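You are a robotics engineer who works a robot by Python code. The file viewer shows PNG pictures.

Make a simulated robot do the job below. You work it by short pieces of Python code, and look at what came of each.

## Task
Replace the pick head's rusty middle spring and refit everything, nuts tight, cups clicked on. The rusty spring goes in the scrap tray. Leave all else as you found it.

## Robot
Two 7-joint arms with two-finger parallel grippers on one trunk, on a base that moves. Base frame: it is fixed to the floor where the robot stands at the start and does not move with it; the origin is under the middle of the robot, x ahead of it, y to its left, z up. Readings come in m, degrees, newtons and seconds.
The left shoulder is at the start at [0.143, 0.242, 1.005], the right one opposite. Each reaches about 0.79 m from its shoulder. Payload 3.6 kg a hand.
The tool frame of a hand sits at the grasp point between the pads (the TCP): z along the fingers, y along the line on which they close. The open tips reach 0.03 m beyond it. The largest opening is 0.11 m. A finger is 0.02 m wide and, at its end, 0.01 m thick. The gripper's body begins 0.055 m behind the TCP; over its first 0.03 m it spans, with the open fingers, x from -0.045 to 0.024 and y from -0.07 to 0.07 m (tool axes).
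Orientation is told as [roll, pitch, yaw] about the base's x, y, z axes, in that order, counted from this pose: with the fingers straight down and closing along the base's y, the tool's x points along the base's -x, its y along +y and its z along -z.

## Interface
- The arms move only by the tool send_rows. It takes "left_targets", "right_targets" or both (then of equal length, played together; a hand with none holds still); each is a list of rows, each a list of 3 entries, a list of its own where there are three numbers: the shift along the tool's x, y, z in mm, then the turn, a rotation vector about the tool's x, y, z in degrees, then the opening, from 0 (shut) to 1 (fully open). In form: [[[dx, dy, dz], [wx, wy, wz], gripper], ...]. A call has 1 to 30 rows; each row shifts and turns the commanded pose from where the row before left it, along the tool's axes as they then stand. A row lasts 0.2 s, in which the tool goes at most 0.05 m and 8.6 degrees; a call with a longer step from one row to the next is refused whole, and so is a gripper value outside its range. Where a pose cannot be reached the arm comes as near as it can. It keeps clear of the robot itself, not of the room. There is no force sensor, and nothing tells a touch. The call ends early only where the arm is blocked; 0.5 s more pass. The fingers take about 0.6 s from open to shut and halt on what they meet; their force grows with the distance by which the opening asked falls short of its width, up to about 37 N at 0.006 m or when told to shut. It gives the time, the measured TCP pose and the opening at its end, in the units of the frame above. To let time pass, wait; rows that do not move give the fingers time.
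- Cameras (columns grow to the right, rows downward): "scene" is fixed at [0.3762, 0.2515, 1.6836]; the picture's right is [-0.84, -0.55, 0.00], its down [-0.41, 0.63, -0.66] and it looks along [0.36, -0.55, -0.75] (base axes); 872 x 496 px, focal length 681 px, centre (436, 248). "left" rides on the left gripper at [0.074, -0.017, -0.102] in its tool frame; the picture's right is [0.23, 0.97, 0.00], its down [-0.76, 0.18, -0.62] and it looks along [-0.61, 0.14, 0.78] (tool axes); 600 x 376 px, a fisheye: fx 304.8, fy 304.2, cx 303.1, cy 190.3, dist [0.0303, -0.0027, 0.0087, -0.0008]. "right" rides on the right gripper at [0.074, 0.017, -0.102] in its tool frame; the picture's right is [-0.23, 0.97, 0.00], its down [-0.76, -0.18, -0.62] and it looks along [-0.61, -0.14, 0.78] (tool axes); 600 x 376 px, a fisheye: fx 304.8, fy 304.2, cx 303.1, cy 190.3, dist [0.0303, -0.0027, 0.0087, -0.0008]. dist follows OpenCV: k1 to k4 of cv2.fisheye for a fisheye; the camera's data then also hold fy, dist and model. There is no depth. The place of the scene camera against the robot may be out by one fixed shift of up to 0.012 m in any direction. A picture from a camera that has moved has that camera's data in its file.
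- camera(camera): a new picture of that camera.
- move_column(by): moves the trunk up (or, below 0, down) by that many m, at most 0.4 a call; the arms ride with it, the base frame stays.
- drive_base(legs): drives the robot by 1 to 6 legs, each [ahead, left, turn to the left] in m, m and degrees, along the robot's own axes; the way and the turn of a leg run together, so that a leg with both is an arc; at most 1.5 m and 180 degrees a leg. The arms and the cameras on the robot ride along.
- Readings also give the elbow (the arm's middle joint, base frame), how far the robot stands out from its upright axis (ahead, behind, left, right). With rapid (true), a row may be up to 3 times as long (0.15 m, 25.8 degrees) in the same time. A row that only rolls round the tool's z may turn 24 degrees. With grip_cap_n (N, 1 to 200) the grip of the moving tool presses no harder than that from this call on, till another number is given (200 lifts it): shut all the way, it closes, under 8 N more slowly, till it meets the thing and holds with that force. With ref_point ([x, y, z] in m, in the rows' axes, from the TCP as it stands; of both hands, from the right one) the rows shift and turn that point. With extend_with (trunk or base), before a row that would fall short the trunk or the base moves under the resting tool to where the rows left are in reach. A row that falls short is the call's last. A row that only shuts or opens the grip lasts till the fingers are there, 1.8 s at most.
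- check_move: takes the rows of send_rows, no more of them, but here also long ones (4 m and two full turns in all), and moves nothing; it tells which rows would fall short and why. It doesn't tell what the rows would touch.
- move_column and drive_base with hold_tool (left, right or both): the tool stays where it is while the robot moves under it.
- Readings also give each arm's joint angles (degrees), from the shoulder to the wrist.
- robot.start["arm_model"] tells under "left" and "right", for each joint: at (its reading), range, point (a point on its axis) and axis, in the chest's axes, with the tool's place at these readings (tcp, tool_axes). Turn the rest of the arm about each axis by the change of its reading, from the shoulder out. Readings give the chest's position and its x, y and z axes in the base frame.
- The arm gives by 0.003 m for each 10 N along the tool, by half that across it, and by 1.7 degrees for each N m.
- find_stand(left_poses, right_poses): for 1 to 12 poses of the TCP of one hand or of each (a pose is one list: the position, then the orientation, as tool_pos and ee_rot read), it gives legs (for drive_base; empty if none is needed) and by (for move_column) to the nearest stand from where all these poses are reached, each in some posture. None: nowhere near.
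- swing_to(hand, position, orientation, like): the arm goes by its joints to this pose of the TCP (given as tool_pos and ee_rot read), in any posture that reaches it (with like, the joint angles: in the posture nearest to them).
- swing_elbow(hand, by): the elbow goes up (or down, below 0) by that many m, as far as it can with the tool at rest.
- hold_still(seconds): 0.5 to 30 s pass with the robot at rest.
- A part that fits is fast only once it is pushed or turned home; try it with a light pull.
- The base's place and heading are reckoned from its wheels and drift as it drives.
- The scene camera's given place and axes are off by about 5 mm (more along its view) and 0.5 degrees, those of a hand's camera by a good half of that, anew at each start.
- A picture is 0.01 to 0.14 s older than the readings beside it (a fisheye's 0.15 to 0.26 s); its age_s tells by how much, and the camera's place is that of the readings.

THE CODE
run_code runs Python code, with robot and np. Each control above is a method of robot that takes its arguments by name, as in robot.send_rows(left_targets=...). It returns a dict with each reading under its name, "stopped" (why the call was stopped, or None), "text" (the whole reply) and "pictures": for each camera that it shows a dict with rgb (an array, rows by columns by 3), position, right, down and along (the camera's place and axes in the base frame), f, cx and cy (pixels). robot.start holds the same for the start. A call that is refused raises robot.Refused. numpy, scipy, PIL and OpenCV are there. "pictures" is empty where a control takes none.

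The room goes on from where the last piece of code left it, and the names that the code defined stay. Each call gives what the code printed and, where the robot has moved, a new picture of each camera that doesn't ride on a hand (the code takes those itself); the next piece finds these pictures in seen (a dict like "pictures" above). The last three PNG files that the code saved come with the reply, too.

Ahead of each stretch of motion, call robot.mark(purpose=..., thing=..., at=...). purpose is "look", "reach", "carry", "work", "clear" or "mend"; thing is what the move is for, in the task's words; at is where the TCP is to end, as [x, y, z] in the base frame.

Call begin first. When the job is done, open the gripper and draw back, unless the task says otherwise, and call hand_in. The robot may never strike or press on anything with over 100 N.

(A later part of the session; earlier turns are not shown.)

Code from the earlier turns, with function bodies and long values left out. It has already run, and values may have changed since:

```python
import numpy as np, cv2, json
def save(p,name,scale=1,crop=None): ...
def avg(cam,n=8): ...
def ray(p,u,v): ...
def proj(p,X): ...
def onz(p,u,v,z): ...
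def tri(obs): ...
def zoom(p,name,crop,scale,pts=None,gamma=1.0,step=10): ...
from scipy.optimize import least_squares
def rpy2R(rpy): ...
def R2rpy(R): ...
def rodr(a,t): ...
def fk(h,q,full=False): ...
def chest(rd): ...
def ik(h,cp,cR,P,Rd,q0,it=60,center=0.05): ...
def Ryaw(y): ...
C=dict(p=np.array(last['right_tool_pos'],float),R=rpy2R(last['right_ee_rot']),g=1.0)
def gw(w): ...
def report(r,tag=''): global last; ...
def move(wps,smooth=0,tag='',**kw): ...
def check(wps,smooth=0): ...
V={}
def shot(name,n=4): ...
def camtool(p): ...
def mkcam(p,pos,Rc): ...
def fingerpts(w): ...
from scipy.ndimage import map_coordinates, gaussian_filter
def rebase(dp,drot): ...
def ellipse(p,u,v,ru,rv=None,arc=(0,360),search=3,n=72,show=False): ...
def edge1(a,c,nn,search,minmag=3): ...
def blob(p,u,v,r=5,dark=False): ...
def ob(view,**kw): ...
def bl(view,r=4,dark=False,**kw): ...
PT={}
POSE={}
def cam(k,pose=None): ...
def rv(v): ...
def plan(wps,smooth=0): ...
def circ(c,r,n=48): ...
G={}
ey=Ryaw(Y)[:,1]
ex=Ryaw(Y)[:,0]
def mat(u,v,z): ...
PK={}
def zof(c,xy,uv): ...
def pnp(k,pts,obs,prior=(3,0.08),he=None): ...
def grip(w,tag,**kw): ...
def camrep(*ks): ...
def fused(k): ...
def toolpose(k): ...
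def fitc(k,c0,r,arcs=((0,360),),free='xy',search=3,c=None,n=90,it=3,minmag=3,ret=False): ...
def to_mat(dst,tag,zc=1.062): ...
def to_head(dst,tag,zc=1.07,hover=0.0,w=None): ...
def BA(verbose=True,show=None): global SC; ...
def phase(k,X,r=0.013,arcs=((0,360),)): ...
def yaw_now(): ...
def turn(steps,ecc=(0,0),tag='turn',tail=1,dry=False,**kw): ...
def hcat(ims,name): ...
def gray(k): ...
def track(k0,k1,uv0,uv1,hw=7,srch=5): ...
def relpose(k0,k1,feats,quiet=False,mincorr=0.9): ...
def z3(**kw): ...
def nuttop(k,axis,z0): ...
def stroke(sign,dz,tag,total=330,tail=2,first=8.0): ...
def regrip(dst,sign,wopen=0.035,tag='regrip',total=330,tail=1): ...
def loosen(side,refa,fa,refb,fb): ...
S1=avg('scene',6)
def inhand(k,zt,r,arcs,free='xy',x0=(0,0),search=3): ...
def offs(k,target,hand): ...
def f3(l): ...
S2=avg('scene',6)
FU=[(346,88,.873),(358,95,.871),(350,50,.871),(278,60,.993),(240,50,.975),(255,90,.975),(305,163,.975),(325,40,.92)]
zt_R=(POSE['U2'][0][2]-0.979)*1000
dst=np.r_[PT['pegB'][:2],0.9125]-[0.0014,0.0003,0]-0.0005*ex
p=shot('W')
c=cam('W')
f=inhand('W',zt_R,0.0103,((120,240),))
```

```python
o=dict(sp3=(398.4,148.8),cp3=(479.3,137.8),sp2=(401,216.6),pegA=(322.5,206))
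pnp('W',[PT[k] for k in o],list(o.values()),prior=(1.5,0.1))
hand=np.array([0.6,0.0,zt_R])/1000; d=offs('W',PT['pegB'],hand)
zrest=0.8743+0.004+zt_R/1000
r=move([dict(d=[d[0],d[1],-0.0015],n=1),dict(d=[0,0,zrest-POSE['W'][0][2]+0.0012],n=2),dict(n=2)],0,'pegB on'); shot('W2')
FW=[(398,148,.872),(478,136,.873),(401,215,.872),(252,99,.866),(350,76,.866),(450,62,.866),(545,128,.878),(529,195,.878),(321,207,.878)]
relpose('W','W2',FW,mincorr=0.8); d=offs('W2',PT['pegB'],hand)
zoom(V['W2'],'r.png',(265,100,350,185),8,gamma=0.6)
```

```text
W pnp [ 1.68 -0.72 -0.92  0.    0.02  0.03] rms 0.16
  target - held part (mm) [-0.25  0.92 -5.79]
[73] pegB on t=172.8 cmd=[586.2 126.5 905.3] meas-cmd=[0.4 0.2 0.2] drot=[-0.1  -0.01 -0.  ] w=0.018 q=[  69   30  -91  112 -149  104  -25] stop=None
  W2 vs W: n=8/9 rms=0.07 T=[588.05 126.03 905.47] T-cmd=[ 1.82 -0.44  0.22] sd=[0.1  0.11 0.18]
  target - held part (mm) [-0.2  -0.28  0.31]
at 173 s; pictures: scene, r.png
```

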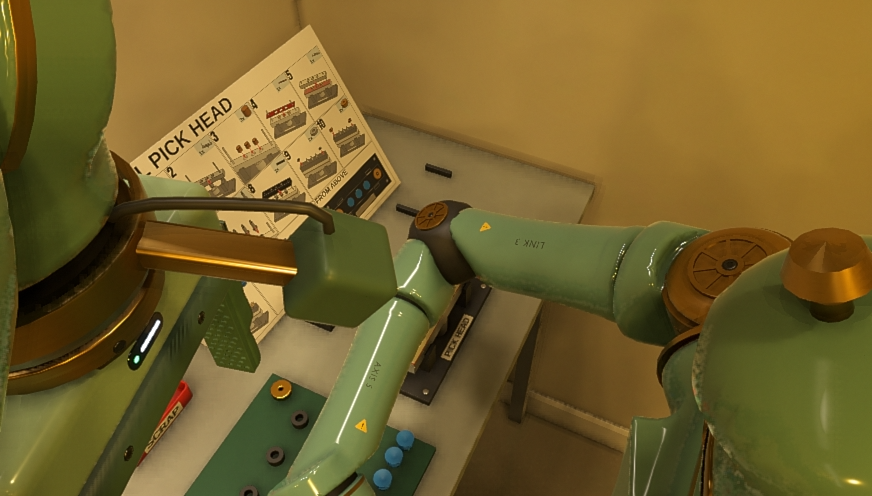

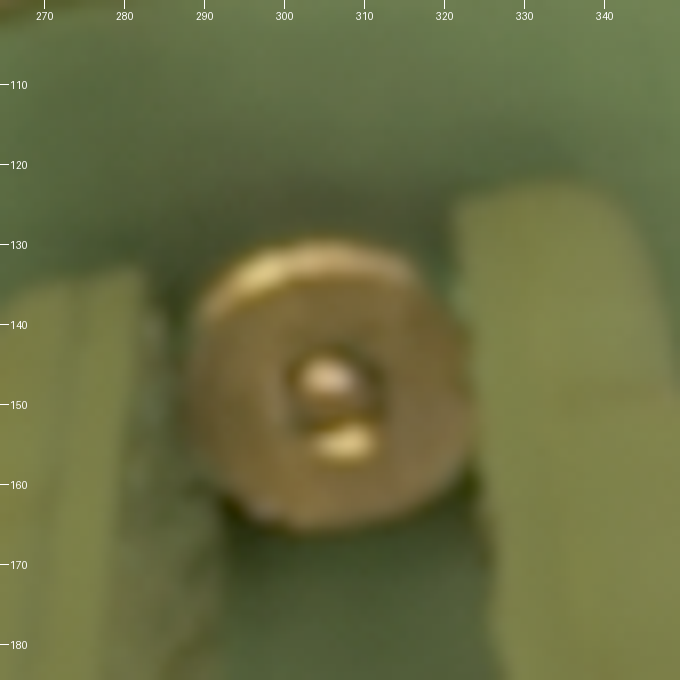

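```python
PK['washR']=C['p'].copy()
# layer heights at the cover's left corners
for k,corner,pts in (('K3','covFL',((297.7,96.7),(298.3,81.8),(298.3,70.7),(298.7,62.3))),('N','covNL',((266.8,120.4),(270,102.5),(272.3,91),(275.5,79.5))),('K4','covNL',((337.2,106.2),(333.3,90.5),(330.3,79),(327.5,69.5)))):
    print(k,[round(zof(cam(k),PT[corner],uv)*1000,1) for uv in pts])
pnp('T',[PT['s1']],[(78.8,5.5)])
f=fitc('T',np.r_[PT['r1'][:2],0.8785],0.011,free='xyr',search=6); f=fitc('T',f['X'],0.0058,free='xyr',search=4)
def q3(u,v): return (u/3-.5,v/3-.5)
cs={k:cam(k) for k in ('P','K2','R0b','T','K4','R0a','K3')}
print('A near-left top',tri([(SC,328,319),(cs['K2'],*q3(644,573)),(cs['R0b'],*q3(1502,442)),(cs['T'],*q3(320,623)),(cs['P'],*q3(519,578))]))
print('A near-right top',tri([(SC,335.2,309.3),(cs['K2'],*q3(597,558)),(cs['R0b'],*q3(1456,463)),(cs['T'],*q3(257,637)),(cs['P'],*q3(526,525))]))
print('A far-right top',tri([(SC,305.7,297.3),(cs['K2'],*q3(556,650)),(cs['R0b'],*q3(1474,563)),(cs['P'],*q3(398,530))]))
print('B near-right top',tri([(SC,372,255.7),(cs['K2'],*q3(303,421)),(cs['K4'],*q3(498,636)),(cs['R0a'],*q3(945,650)),(cs['P'],*q3(474,254))]))
print('B near-left top',tri([(SC,366,264.3),(cs['K2'],*q3(350,438)),(cs['R0a'],*q3(1004,649)),(cs['P'],*q3(480,309))]))
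print('B far-right top',tri([(SC,346,246),(cs['K2'],*q3(286,524)),(cs['P'],*q3(342,257))]))
b1=onz(SC,401,183,.8645);b2=onz(SC,239.5,364,.8645);print(b1,b2,np.linalg.norm(b1-b2))
u_=(b1-b2)/np.linalg.norm(b1-b2)
for uv,b in (((309.5,24.5),b1),((92.5,193),b2)):
    o_,d_=ray(SC,*uv); t=((b-o_)@u_)/(d_@u_); print('card top',o_+t*d_)
```

```text
K3 [np.float64(975.2), np.float64(951.3), np.float64(928.4), np.float64(906.9)]
N [np.float64(975.3), np.float64(950.5), np.float64(930.5), np.float64(905.5)]
K4 [np.float64(974.3), np.float64(950.6), np.float64(928.5), np.float64(905.8)]
T pnp [ 1.89  0.22 -0.38  0.   -0.    0.  ] rms 0.01
  T circle W=[752.   15.8 878.5] r=10.46 tool=[44.95 23.78 19.12] n=90/90 mad=0.11
  T circle W=[752.1  15.8 878.5] r=5.57 tool=[44.91 23.83 19.12] n=90/90 mad=0.18
A near-left top (array([ 0.8109, -0.1194,  0.8914]), [0.07, 2.05, 0.63, 0.72, 1.59])
A near-right top (array([ 0.8127, -0.1382,  0.8906]), [0.52, 2.08, 2.19, 0.43, 4.9])
A far-right top (array([ 0.8609, -0.1305,  0.8932]), [0.56, 0.25, 1.24, 0.98])
B near-right top (array([ 0.8281, -0.2466,  0.8916]), [1.04, 1.77, 0.78, 1.87, 0.84])
B near-left top (array([ 0.8247, -0.2281,  0.892 ]), [0.64, 0.79, 0.42, 0.26])
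B far-right top (array([ 0.8731, -0.2398,  0.8942]), [1.45, 1.24, 1.11])
[ 0.8989 -0.4266  0.8645] [ 0.8814 -0.0068  0.8645] 0.420158199665602
card top [ 1.051  -0.4202  1.1235]
card top [ 1.0339 -0.0004  1.1199]
at 173 s; pictures: none, as the robot has not moved
```

```python
robot.mark(purpose='clear',thing='right washer',at=list(C['p']+[0,0,0.05]))
grip(0.028,'release washR'); shot('W3'); zoom(V['W3'],'e2.png',(265,100,350,185),4,gamma=0.6)
Y=-82.8; ey=Ryaw(Y)[:,1]; ex=Ryaw(Y)[:,0]
G['cover']=np.array([0.6843-0.0012,-0.1997-0.0008,0.9858])
robot.mark(purpose='reach',thing='cover',at=list(G['cover']))
r=move([dict(d=[0,0,0.045],v=22),dict(p=np.r_[0.610,0.06,1.03],yaw=Y),dict(p=np.r_[0.668,-0.10,1.065],w=0.050),dict(p=G['cover']+[0,0.003,0.06]),dict(p=G['cover']+[0,0,0.025],v=18),dict(n=2)],2,'cover hover')
p=shot('X'); c=cam('X'); camrep('X')
zoom(p,'r.png',(0,0,600,260),3,proj(c,np.vstack([PT[k] for k in ('nutL','nutR','covNR','tipR','tipM','tipL','s3','s4','lab1','lab4')])),gamma=0.7,step=20)
```

```text
[74] release washR t=173.4 cmd=[586.2 126.5 905.3] meas-cmd=[1.3 1.3 0.2] drot=[-0.1  -0.01 -0.  ] w=0.0286 q=[  69   29  -91  112 -149  104  -25] stop=None
   shift in tool axes mm [0.98 1.03 0.  ] cam [ 1.12 -0.87  0.2 ]
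[75] cover hover t=177.5 cmd=[ 683.1 -200.5 1010.8] meas-cmd=[ 4.  -0.1  0.6] drot=[-0.2  -0.02 -0.1 ] w=0.0504 q=[  81   89  -86  121 -126   97  -74] stop=None
X cam [3.7 0.7 0.6] [-0.23 -0.14 -0.06] meas [ 4.  -0.1  0.6] [-0.2  -0.02 -0.1 ] fk [2.2 0.7 2.1] [-0.23 -0.16 -0.06] 0.183
at 178 s; pictures: scene, e2.png, r.png
```

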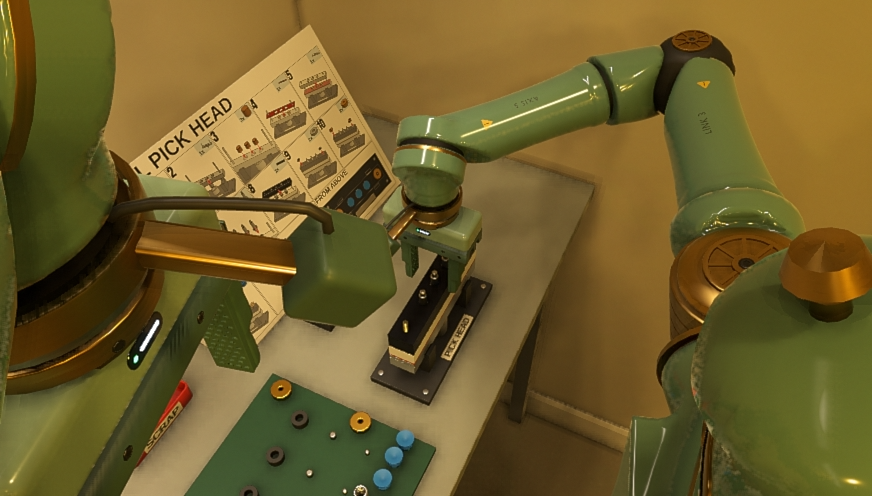

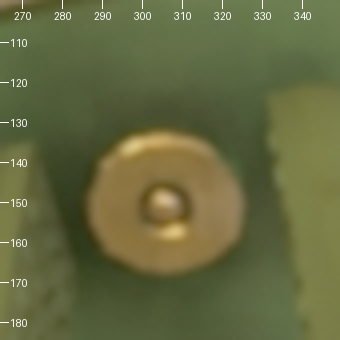

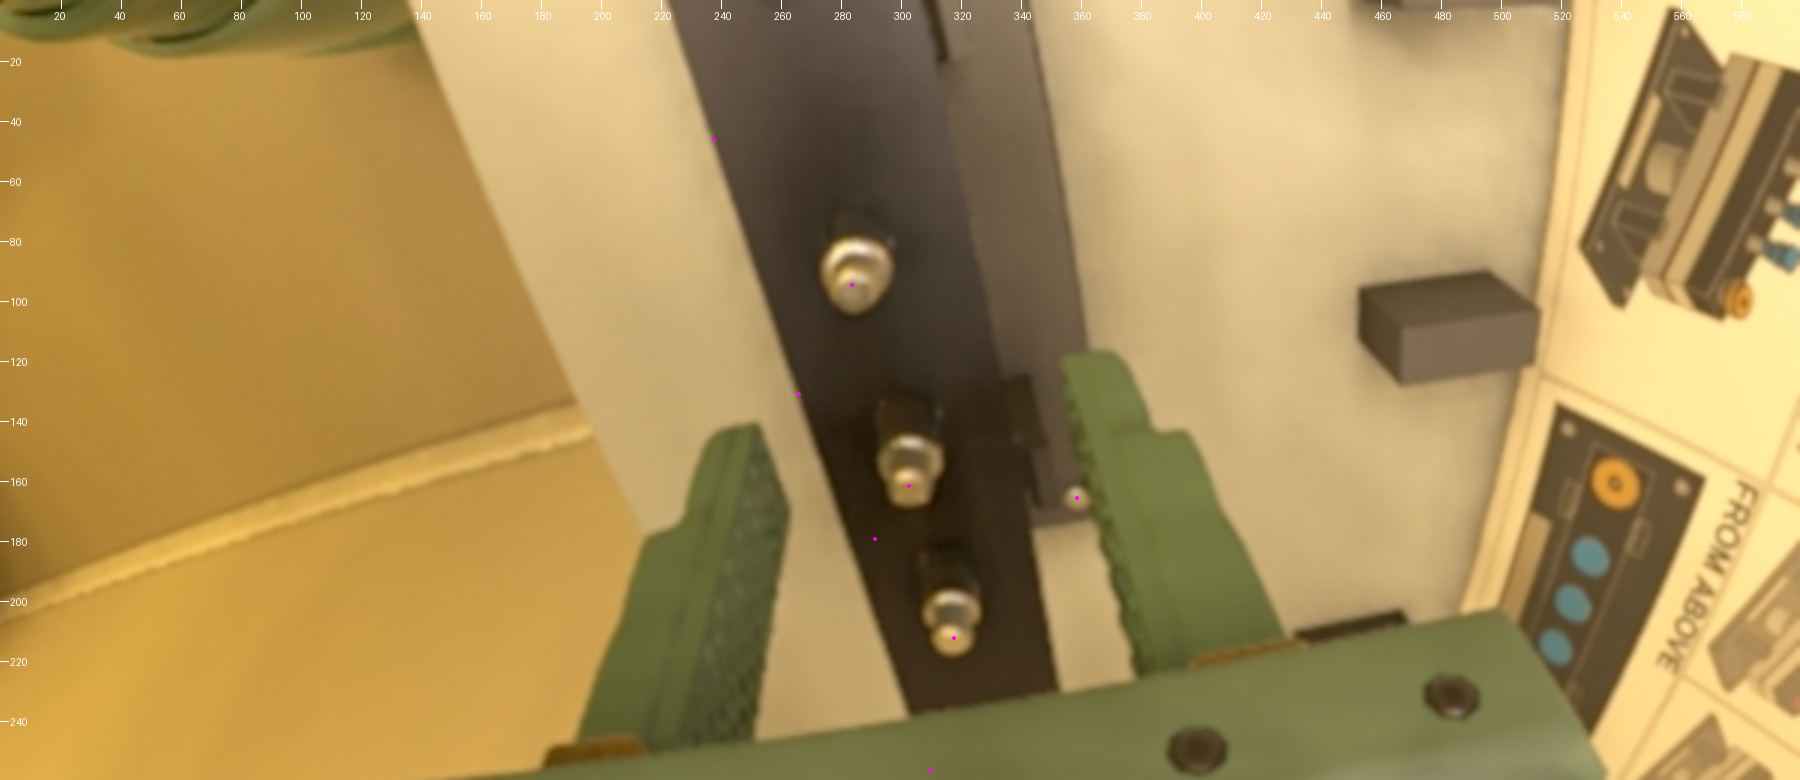

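```python
def fitedge(k,zt,y0,xr,search=4,minmag=2,zw=None,quiet=False):
    """line along the tool's x at tool height zt (or level at world zw); gives y at x=0 (mm) and the angle"""
    T,Rt=toolpose(k); c=cam(k); a=gaussian_filter(V[k]['rgb'].astype(float),(0.7,0.7,0)); xs=np.concatenate([np.arange(a0,a1,1.5) for a0,a1 in xr]); x=np.array([y0,0.])
    def pts(x,xs):
        P_=T+np.stack([xs,x[0]+np.tan(np.radians(x[1]))*xs,np.full(len(xs),zt)],1)@Rt.T/1000
        if zw is not None: P_[:,2]=zw
        return P_
    for i in range(3):
        uv=proj(c,pts(x,xs)); tg=proj(c,pts(x,xs+.1))-uv; nn=np.stack([tg[:,1],-tg[:,0]],1); nn/=np.linalg.norm(nn,axis=1)[:,None]
        E=[edge1(a,uv[j],nn[j],search if i<2 else 2,minmag) for j in range(len(xs))]; ok=np.array([e is not None for e in E]); P_=np.array([e[0] for e in E if e is not None])
        s=least_squares(lambda y:((proj(c,pts(y,xs[ok]))-P_)*nn[ok]).sum(1),x,loss='cauchy',f_scale=0.3); x=s.x
    if not quiet: print(f'  {k} edge y={x[0]:.2f} ang={x[1]:.2f} n={ok.sum()}/{len(xs)} mad={np.median(np.abs(s.fun)):.2f}')
    return x
zt=(toolpose('X')[0][2]-0.975)*1000
e1=fitedge('X',zt,-19.5,((-65,65),),zw=0.975); e2=fitedge('X',zt,15.5,((-65,-28),(10,45)),zw=0.975)
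for n in ('tipL','tipM','tipR'): pass
T,Rt=toolpose('X'); print([(Rt.T@(onz(cam('X'),*uv,.9974)-T)*1000).round(2) for uv in ((283.5,97.3),(302.4,163),(316.8,213))])
zoom(V['X'],'r.png',(250,60,380,240),7,gamma=0.5)
```

```text
X edge y=-19.79 ang=-0.08 n=87/87 mad=0.05
  X edge y=15.90 ang=0.13 n=49/49 mad=0.08
[array([34.14, -2.04, 13.95]), array([-0.02, -1.98, 14.09]), array([-33.43,  -1.84,  14.23])]
at 178 s; pictures: r.png
```

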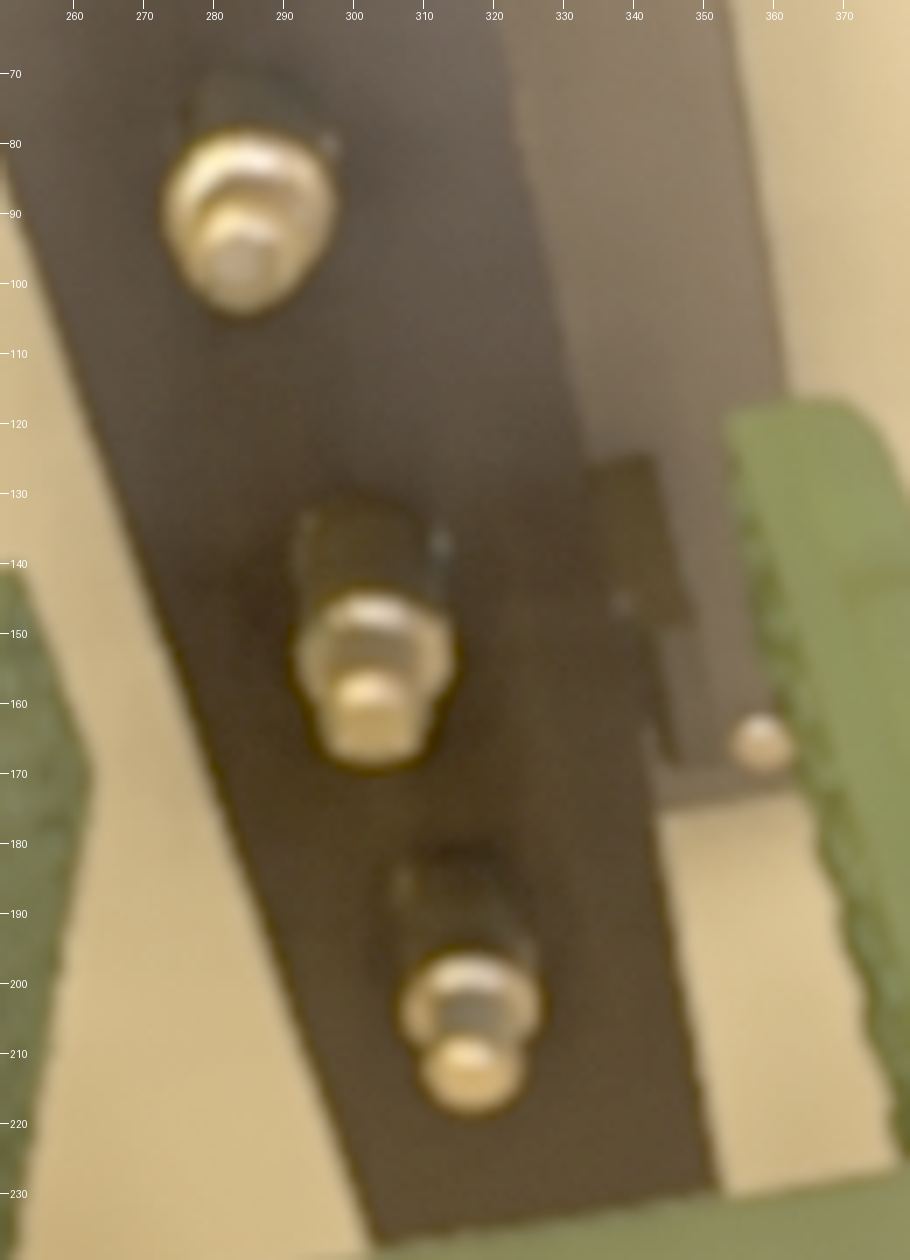

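```python
G['cover']=np.r_[C['p'][:2],0.9853]-0.0019*ey
r=move([dict(p=G['cover']+[0,0,0.012],n=1),dict(p=G['cover'],n=2),dict(n=2)],0,'cover pre'); shot('X1')
e1=fitedge('X1',-10,-18,((20,65),(-50,-15)),zw=0.975); e2=fitedge('X1',-10,18,((25,65),),zw=0.975)
d=grip(0.026,'cover grip'); p=shot('X2'); camrep('X1','X2')
zt=(toolpose('X2')[0][2]-0.975)*1000; print(zt)
e1=fitedge('X2',zt,-18,((20,65),)); e2=fitedge('X2',zt,18,((25,65),))
zoom(p,'r.png',(0,0,600,260),3,gamma=0.6,step=20)
```

```text
[76] cover pre t=178.6 cmd=[ 681.2 -200.7  985.3] meas-cmd=[ 1.7  1.3 -0.2] drot=[-0.19 -0.12 -0.1 ] w=0.0504 q=[  78   88  -88  120 -126   92  -71] stop=None
  X1 edge y=-17.86 ang=-0.13 n=53/54 mad=0.05
  X1 edge y=18.07 ang=0.02 n=26/27 mad=0.14
[77] cover grip t=179.2 cmd=[ 681.2 -200.7  985.3] meas-cmd=[2.7 0.8 0.2] drot=[-0.19 -0.12 -0.1 ] w=0.0359 q=[  78   88  -88  120 -126   92  -71] stop=None
   shift in tool axes mm [-0.62  0.93 -0.4 ] cam [0.25 0.43 1.6 ]
X1 cam [ 3.2  0.3 -0.4] [-0.07 -0.04 -0.06] meas [ 1.7  1.3 -0.2] [-0.19 -0.12 -0.1 ] fk [1.6 1.  0.5] [-0.23 -0.1  -0.11] 0.183
X2 cam [ 4.   0.3 -1.9] [-0.19 -0.18  0.06] meas [2.7 0.8 0.2] [-0.19 -0.12 -0.1 ] fk [1.8 1.8 0.4] [-0.2  -0.08 -0.11] 0.183
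9.565460234964519
  X2 edge y=-17.79 ang=-0.12 n=30/30 mad=0.04
  X2 edge y=17.98 ang=0.12 n=25/27 mad=0.15
at 179 s; pictures: scene, r.png
```

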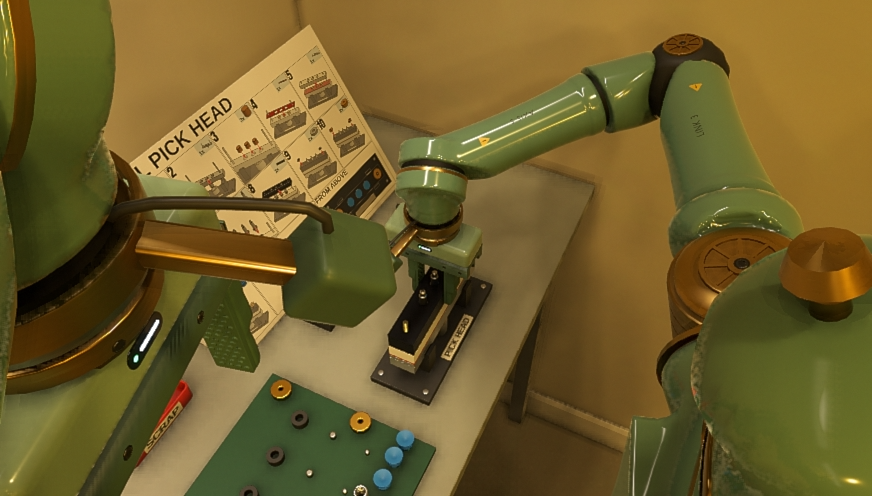

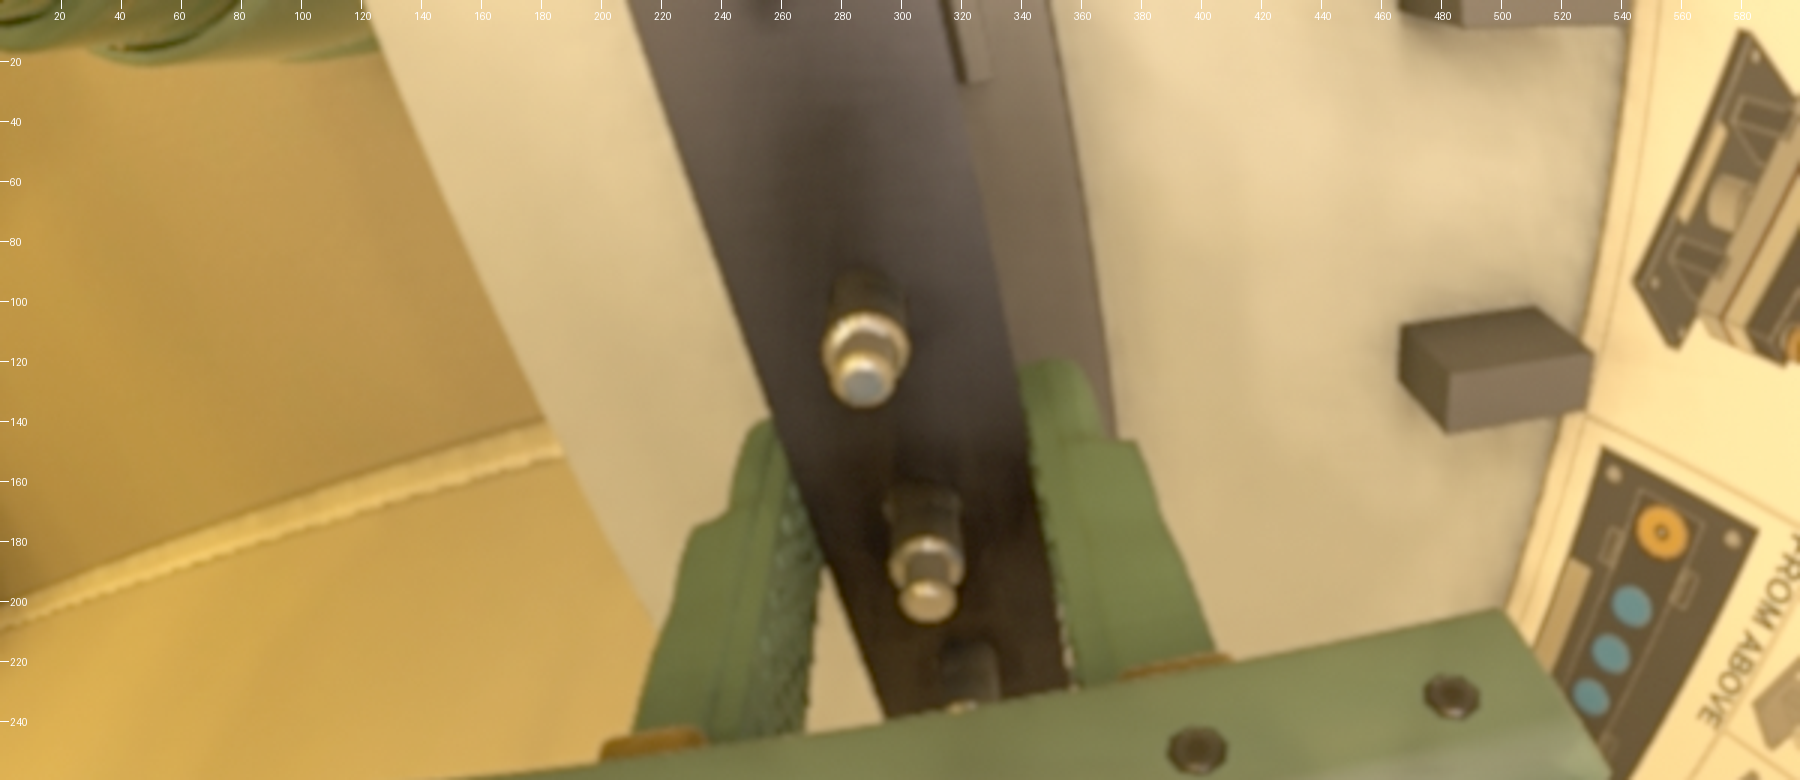

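```python
robot.mark(purpose='carry',thing='cover',at=[0.842,-0.18,0.927])
Sx=avg('scene',6)
r=move([dict(d=[0,0,0.003],n=1),dict(d=[0,0,0.019],v=4),dict(n=2)],0,'cover lift 22'); p=shot('X3'); camrep('X3')
FX=f3([(1402,330,.866),(1451,374,.892),(1449,430,.892),(1535,310,.866),(1590,355,.892),(1605,452,.88),(1662,532,.9),(1632,606,.89),(1733,539,.92),(1755,530,.925),(1640,282,.885),(1675,345,.9),(1745,38,.885),(1075,200,.871),(1060,80,.871),(965,70,.92),(450,150,.8645),(520,320,.8645),(1470,22,.892)])
S3=avg('scene',6)
hcat([zoom(s_,'t2.png',(365,215,500,400),6,gamma=0.6) for s_ in (Sx,S3)],'t2.png')
zoom(p,'r.png',(200,0,420,260),5,gamma=0.45)
```

```text
[78] cover lift 22 t=180.9 cmd=[ 681.2 -200.7 1007.3] meas-cmd=[ 2.7 -0.3 -1.1] drot=[-0.2  -0.02 -0.1 ] w=0.0359 q=[  80   90  -86  121 -126   96  -74] stop=None
X3 cam [ 2.9 -0.5 -0.8] [-0.24 -0.09 -0.03] meas [ 2.7 -0.3 -1.1] [-0.2  -0.02 -0.1 ] fk [ 1.9  0.9 -1.2] [-0.14 -0.14 -0.1 ] 0.183
at 181 s; pictures: scene, t2.png, r.png
```

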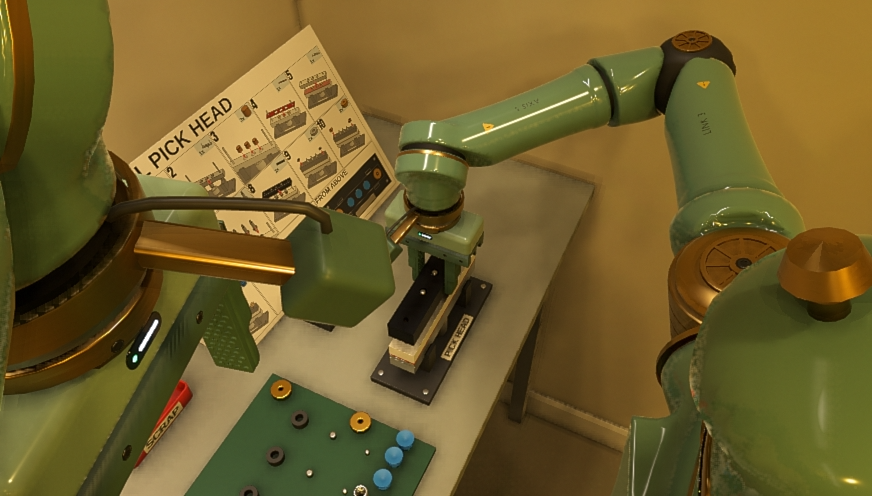

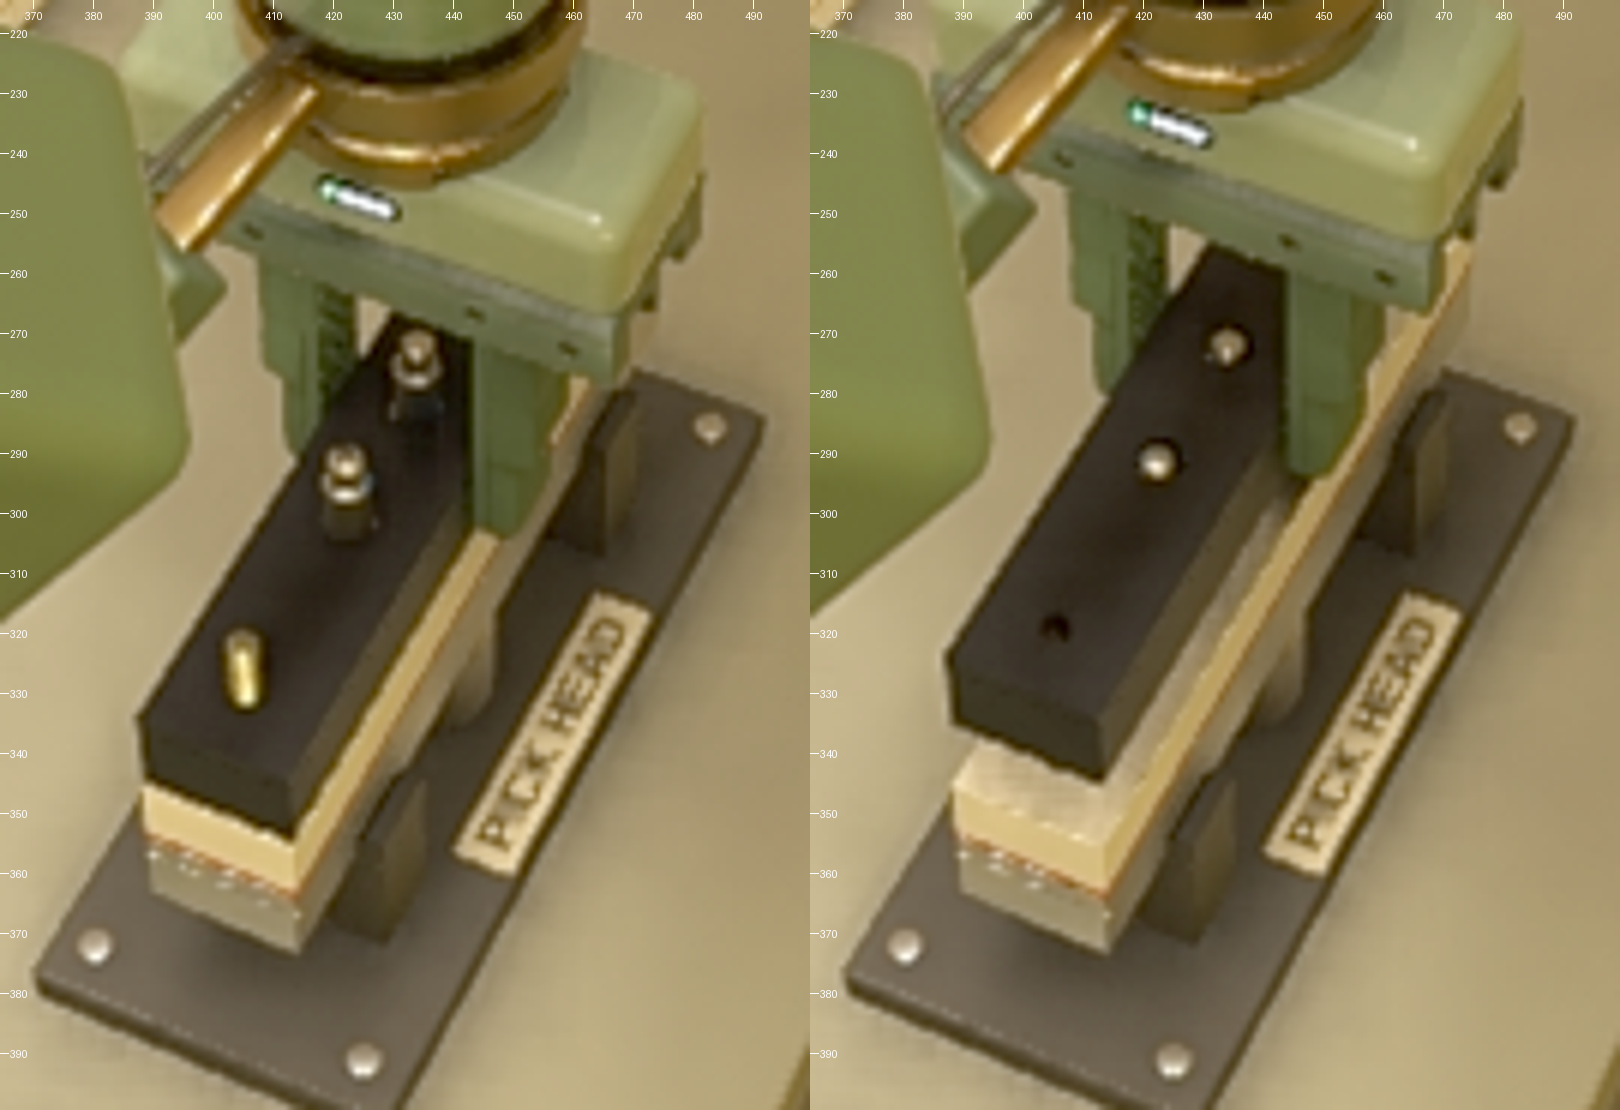

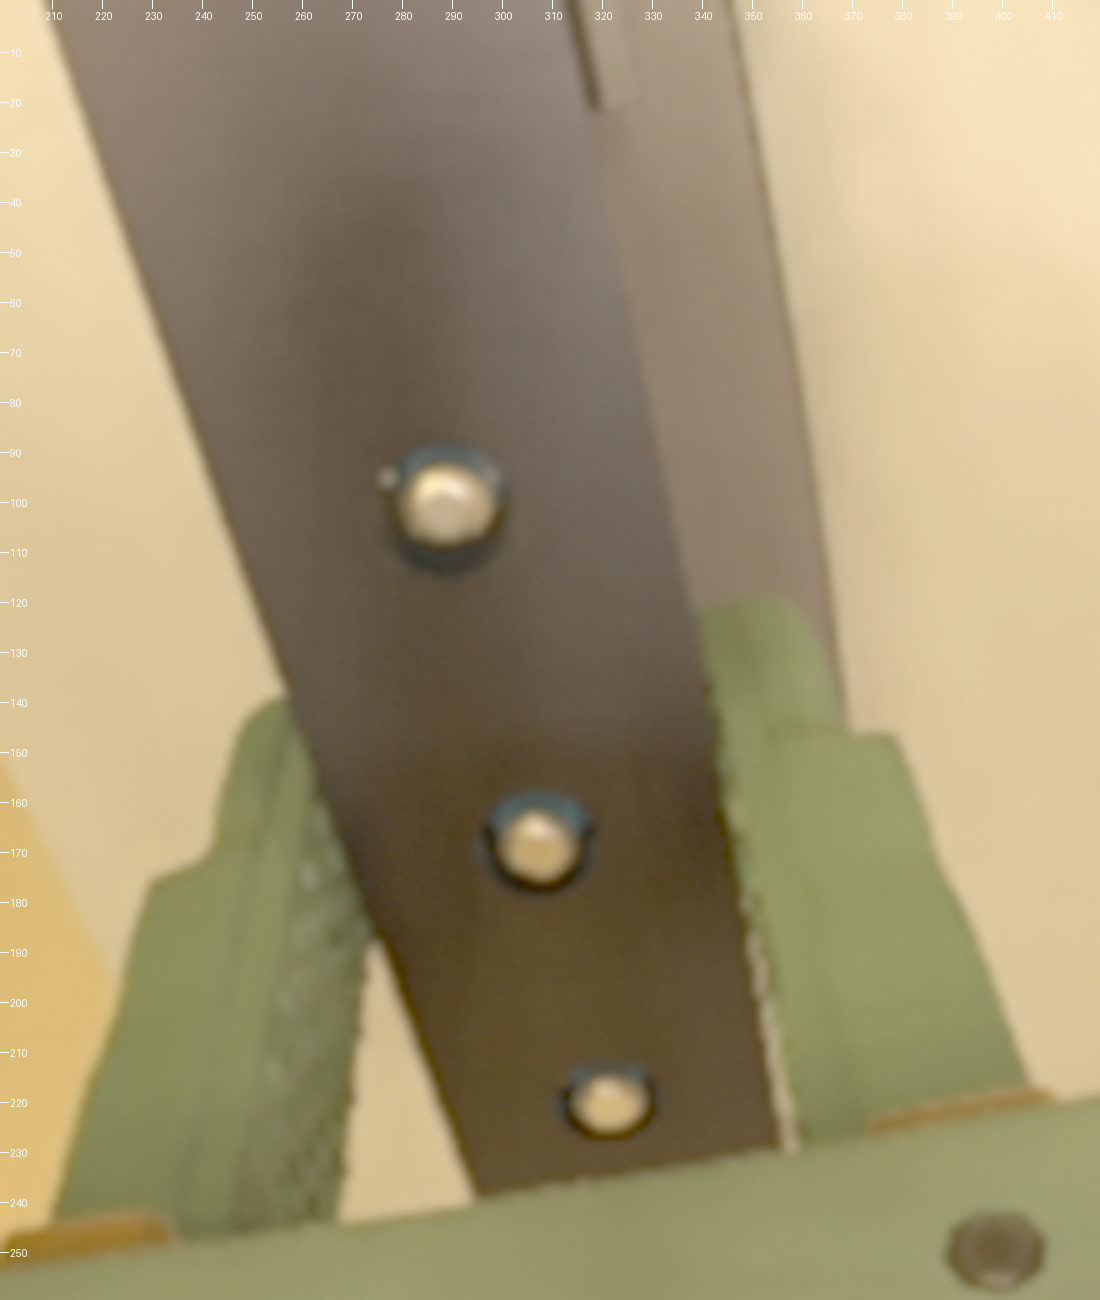

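```python
r=move([dict(d=[0,0,0.028],v=5),dict(d=[0,0,0.004],n=1),dict(n=2)],0,'cover lift 54'); p=shot('X4',6); camrep('X4')
S4=avg('scene',8)
relpose('X2','X3',FX,mincorr=0.8); relpose('X2','X4',FX,mincorr=0.7)
zoom(S4,'t2.png',(365,215,500,400),7,gamma=0.6)
zoom(p,'r.png',(0,0,600,260),3,gamma=0.45,step=20)
```

```text
[79] cover lift 54 t=182.8 cmd=[ 681.2 -200.7 1039.3] meas-cmd=[ 3.4  0.6 -1.7] drot=[-0.2  -0.02 -0.1 ] w=0.0359 q=[  82   90  -82  122 -125  103  -77] stop=None
X4 cam [ 4.1 -1.1 -0.7] [-0.26 -0.03 -0.05] meas [ 3.4  0.6 -1.7] [-0.2  -0.02 -0.1 ] fk [ 2.3  0.8 -1.7] [-0.19 -0.09 -0.14] 0.182
  X3 vs X2: n=17/19 rms=0.23 T=[ 683.8  -199.32 1005.66] T-cmd=[ 2.58  1.42 -1.64] sd=[0.17 0.42 0.15]
  X4 vs X2: n=16/19 rms=0.52 T=[ 683.92 -198.67 1037.69] T-cmd=[ 2.71  2.07 -1.61] sd=[0.39 0.75 0.25]
at 183 s; pictures: scene, t2.png, r.png
```

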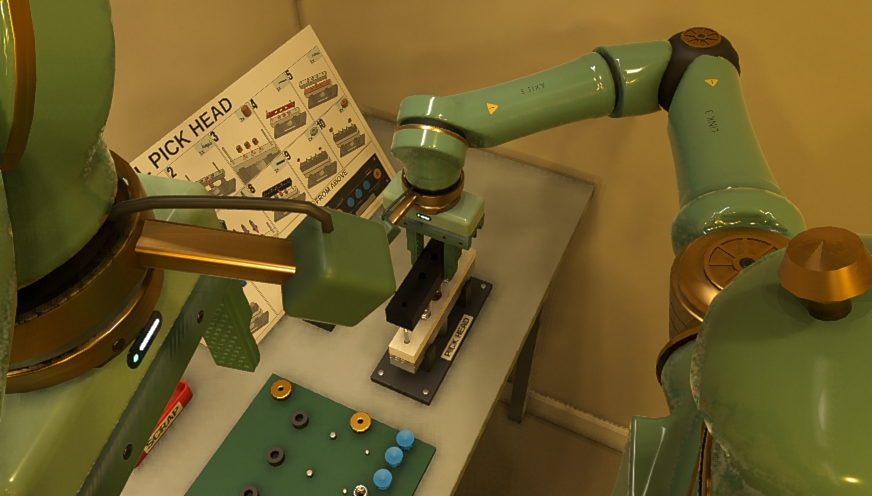

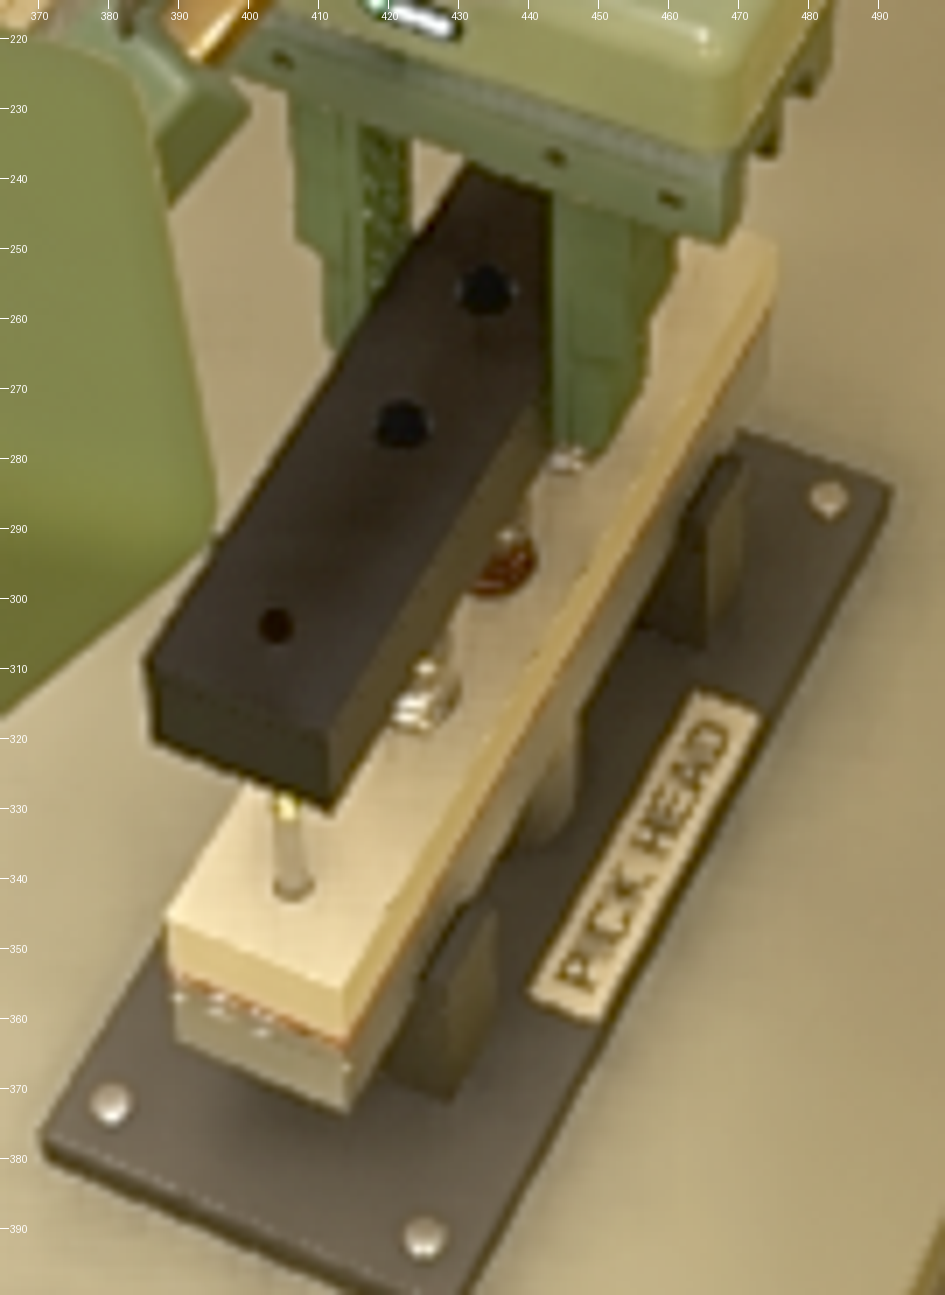

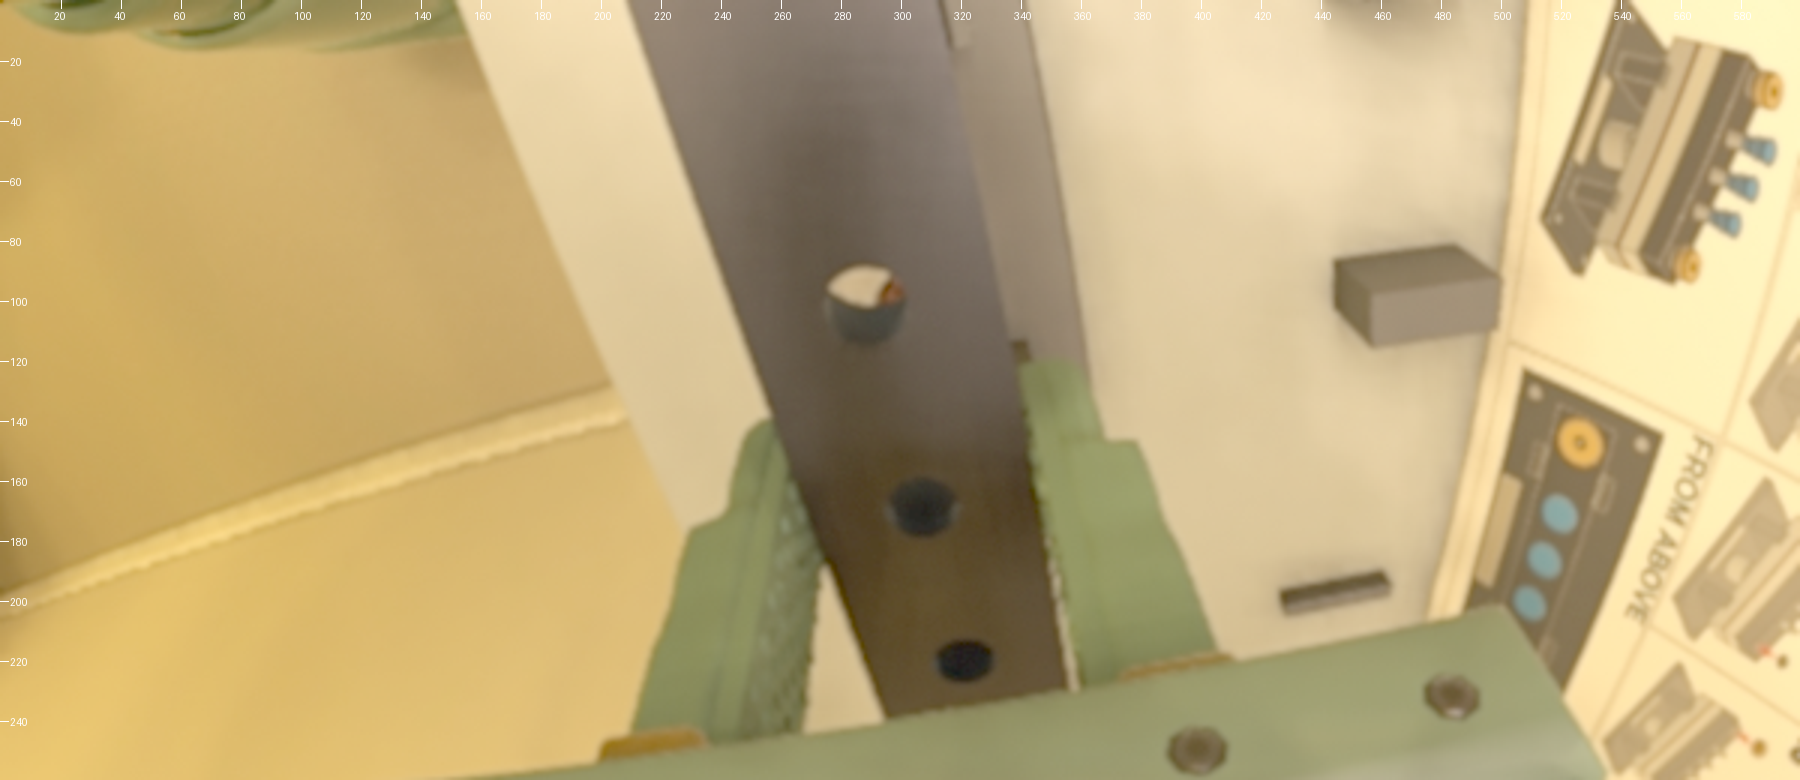

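```python
hL=inhand('X4',9.8,0.0053,((0,360),),'xyr',x0=(34,0)); hM=inhand('X4',9.8,0.0053,((0,360),),'xyr'); hR=inhand('X4',9.8,0.0053,((0,360),),'xyr',x0=(-34,0))
PK['cover']=np.array([0.843-0.0025,-0.1795-0.0005,0.9255])
dst=PK['cover']
r=move([dict(d=[0,0,0.012],v=12),dict(p=np.r_[0.76,-0.19,1.05],v=28),dict(p=dst+[-0.008,0,0.085],v=30),dict(p=dst+[0,0,0.04],v=24),dict(p=dst+[0,0,0.008],v=12),dict(n=2)],2,'cover above rest')
p=shot('Y'); camrep('Y'); S5=avg('scene',6)
zoom(p,'r.png',(0,0,600,260),3,gamma=0.6,step=20); zoom(S5,'t2.png',(280,190,510,400),6,gamma=0.6)
```

```text
X4 circle W=[ 679.6 -165.8 1027.5] r=5.68 tool=[33.23 -0.2   9.81] n=82/90 mad=0.20
  X4 circle W=[ 684.1 -199.8 1027.9] r=5.47 tool=[-1.01  0.06  9.81] n=74/90 mad=0.26
  X4 circle W=[ 688.3 -233.5 1028.3] r=5.40 tool=[-34.96   0.04   9.81] n=90/90 mad=0.15
[80] cover above rest t=186.8 cmd=[ 840.5 -180.   933.5] meas-cmd=[0.7 1.9 2.3] drot=[-0.2  -0.02 -0.1 ] w=0.0359 q=[  73   61  -82   75 -125   91  -90] stop=None
Y cam [1.8 0.4 0.4] [-0.21 -0.03 -0.09] meas [0.7 1.9 2.3] [-0.2  -0.02 -0.1 ] fk [1.1 1.3 2. ] [-0.21 -0.16 -0.1 ] 0.182
at 187 s; pictures: scene, r.png, t2.png
```

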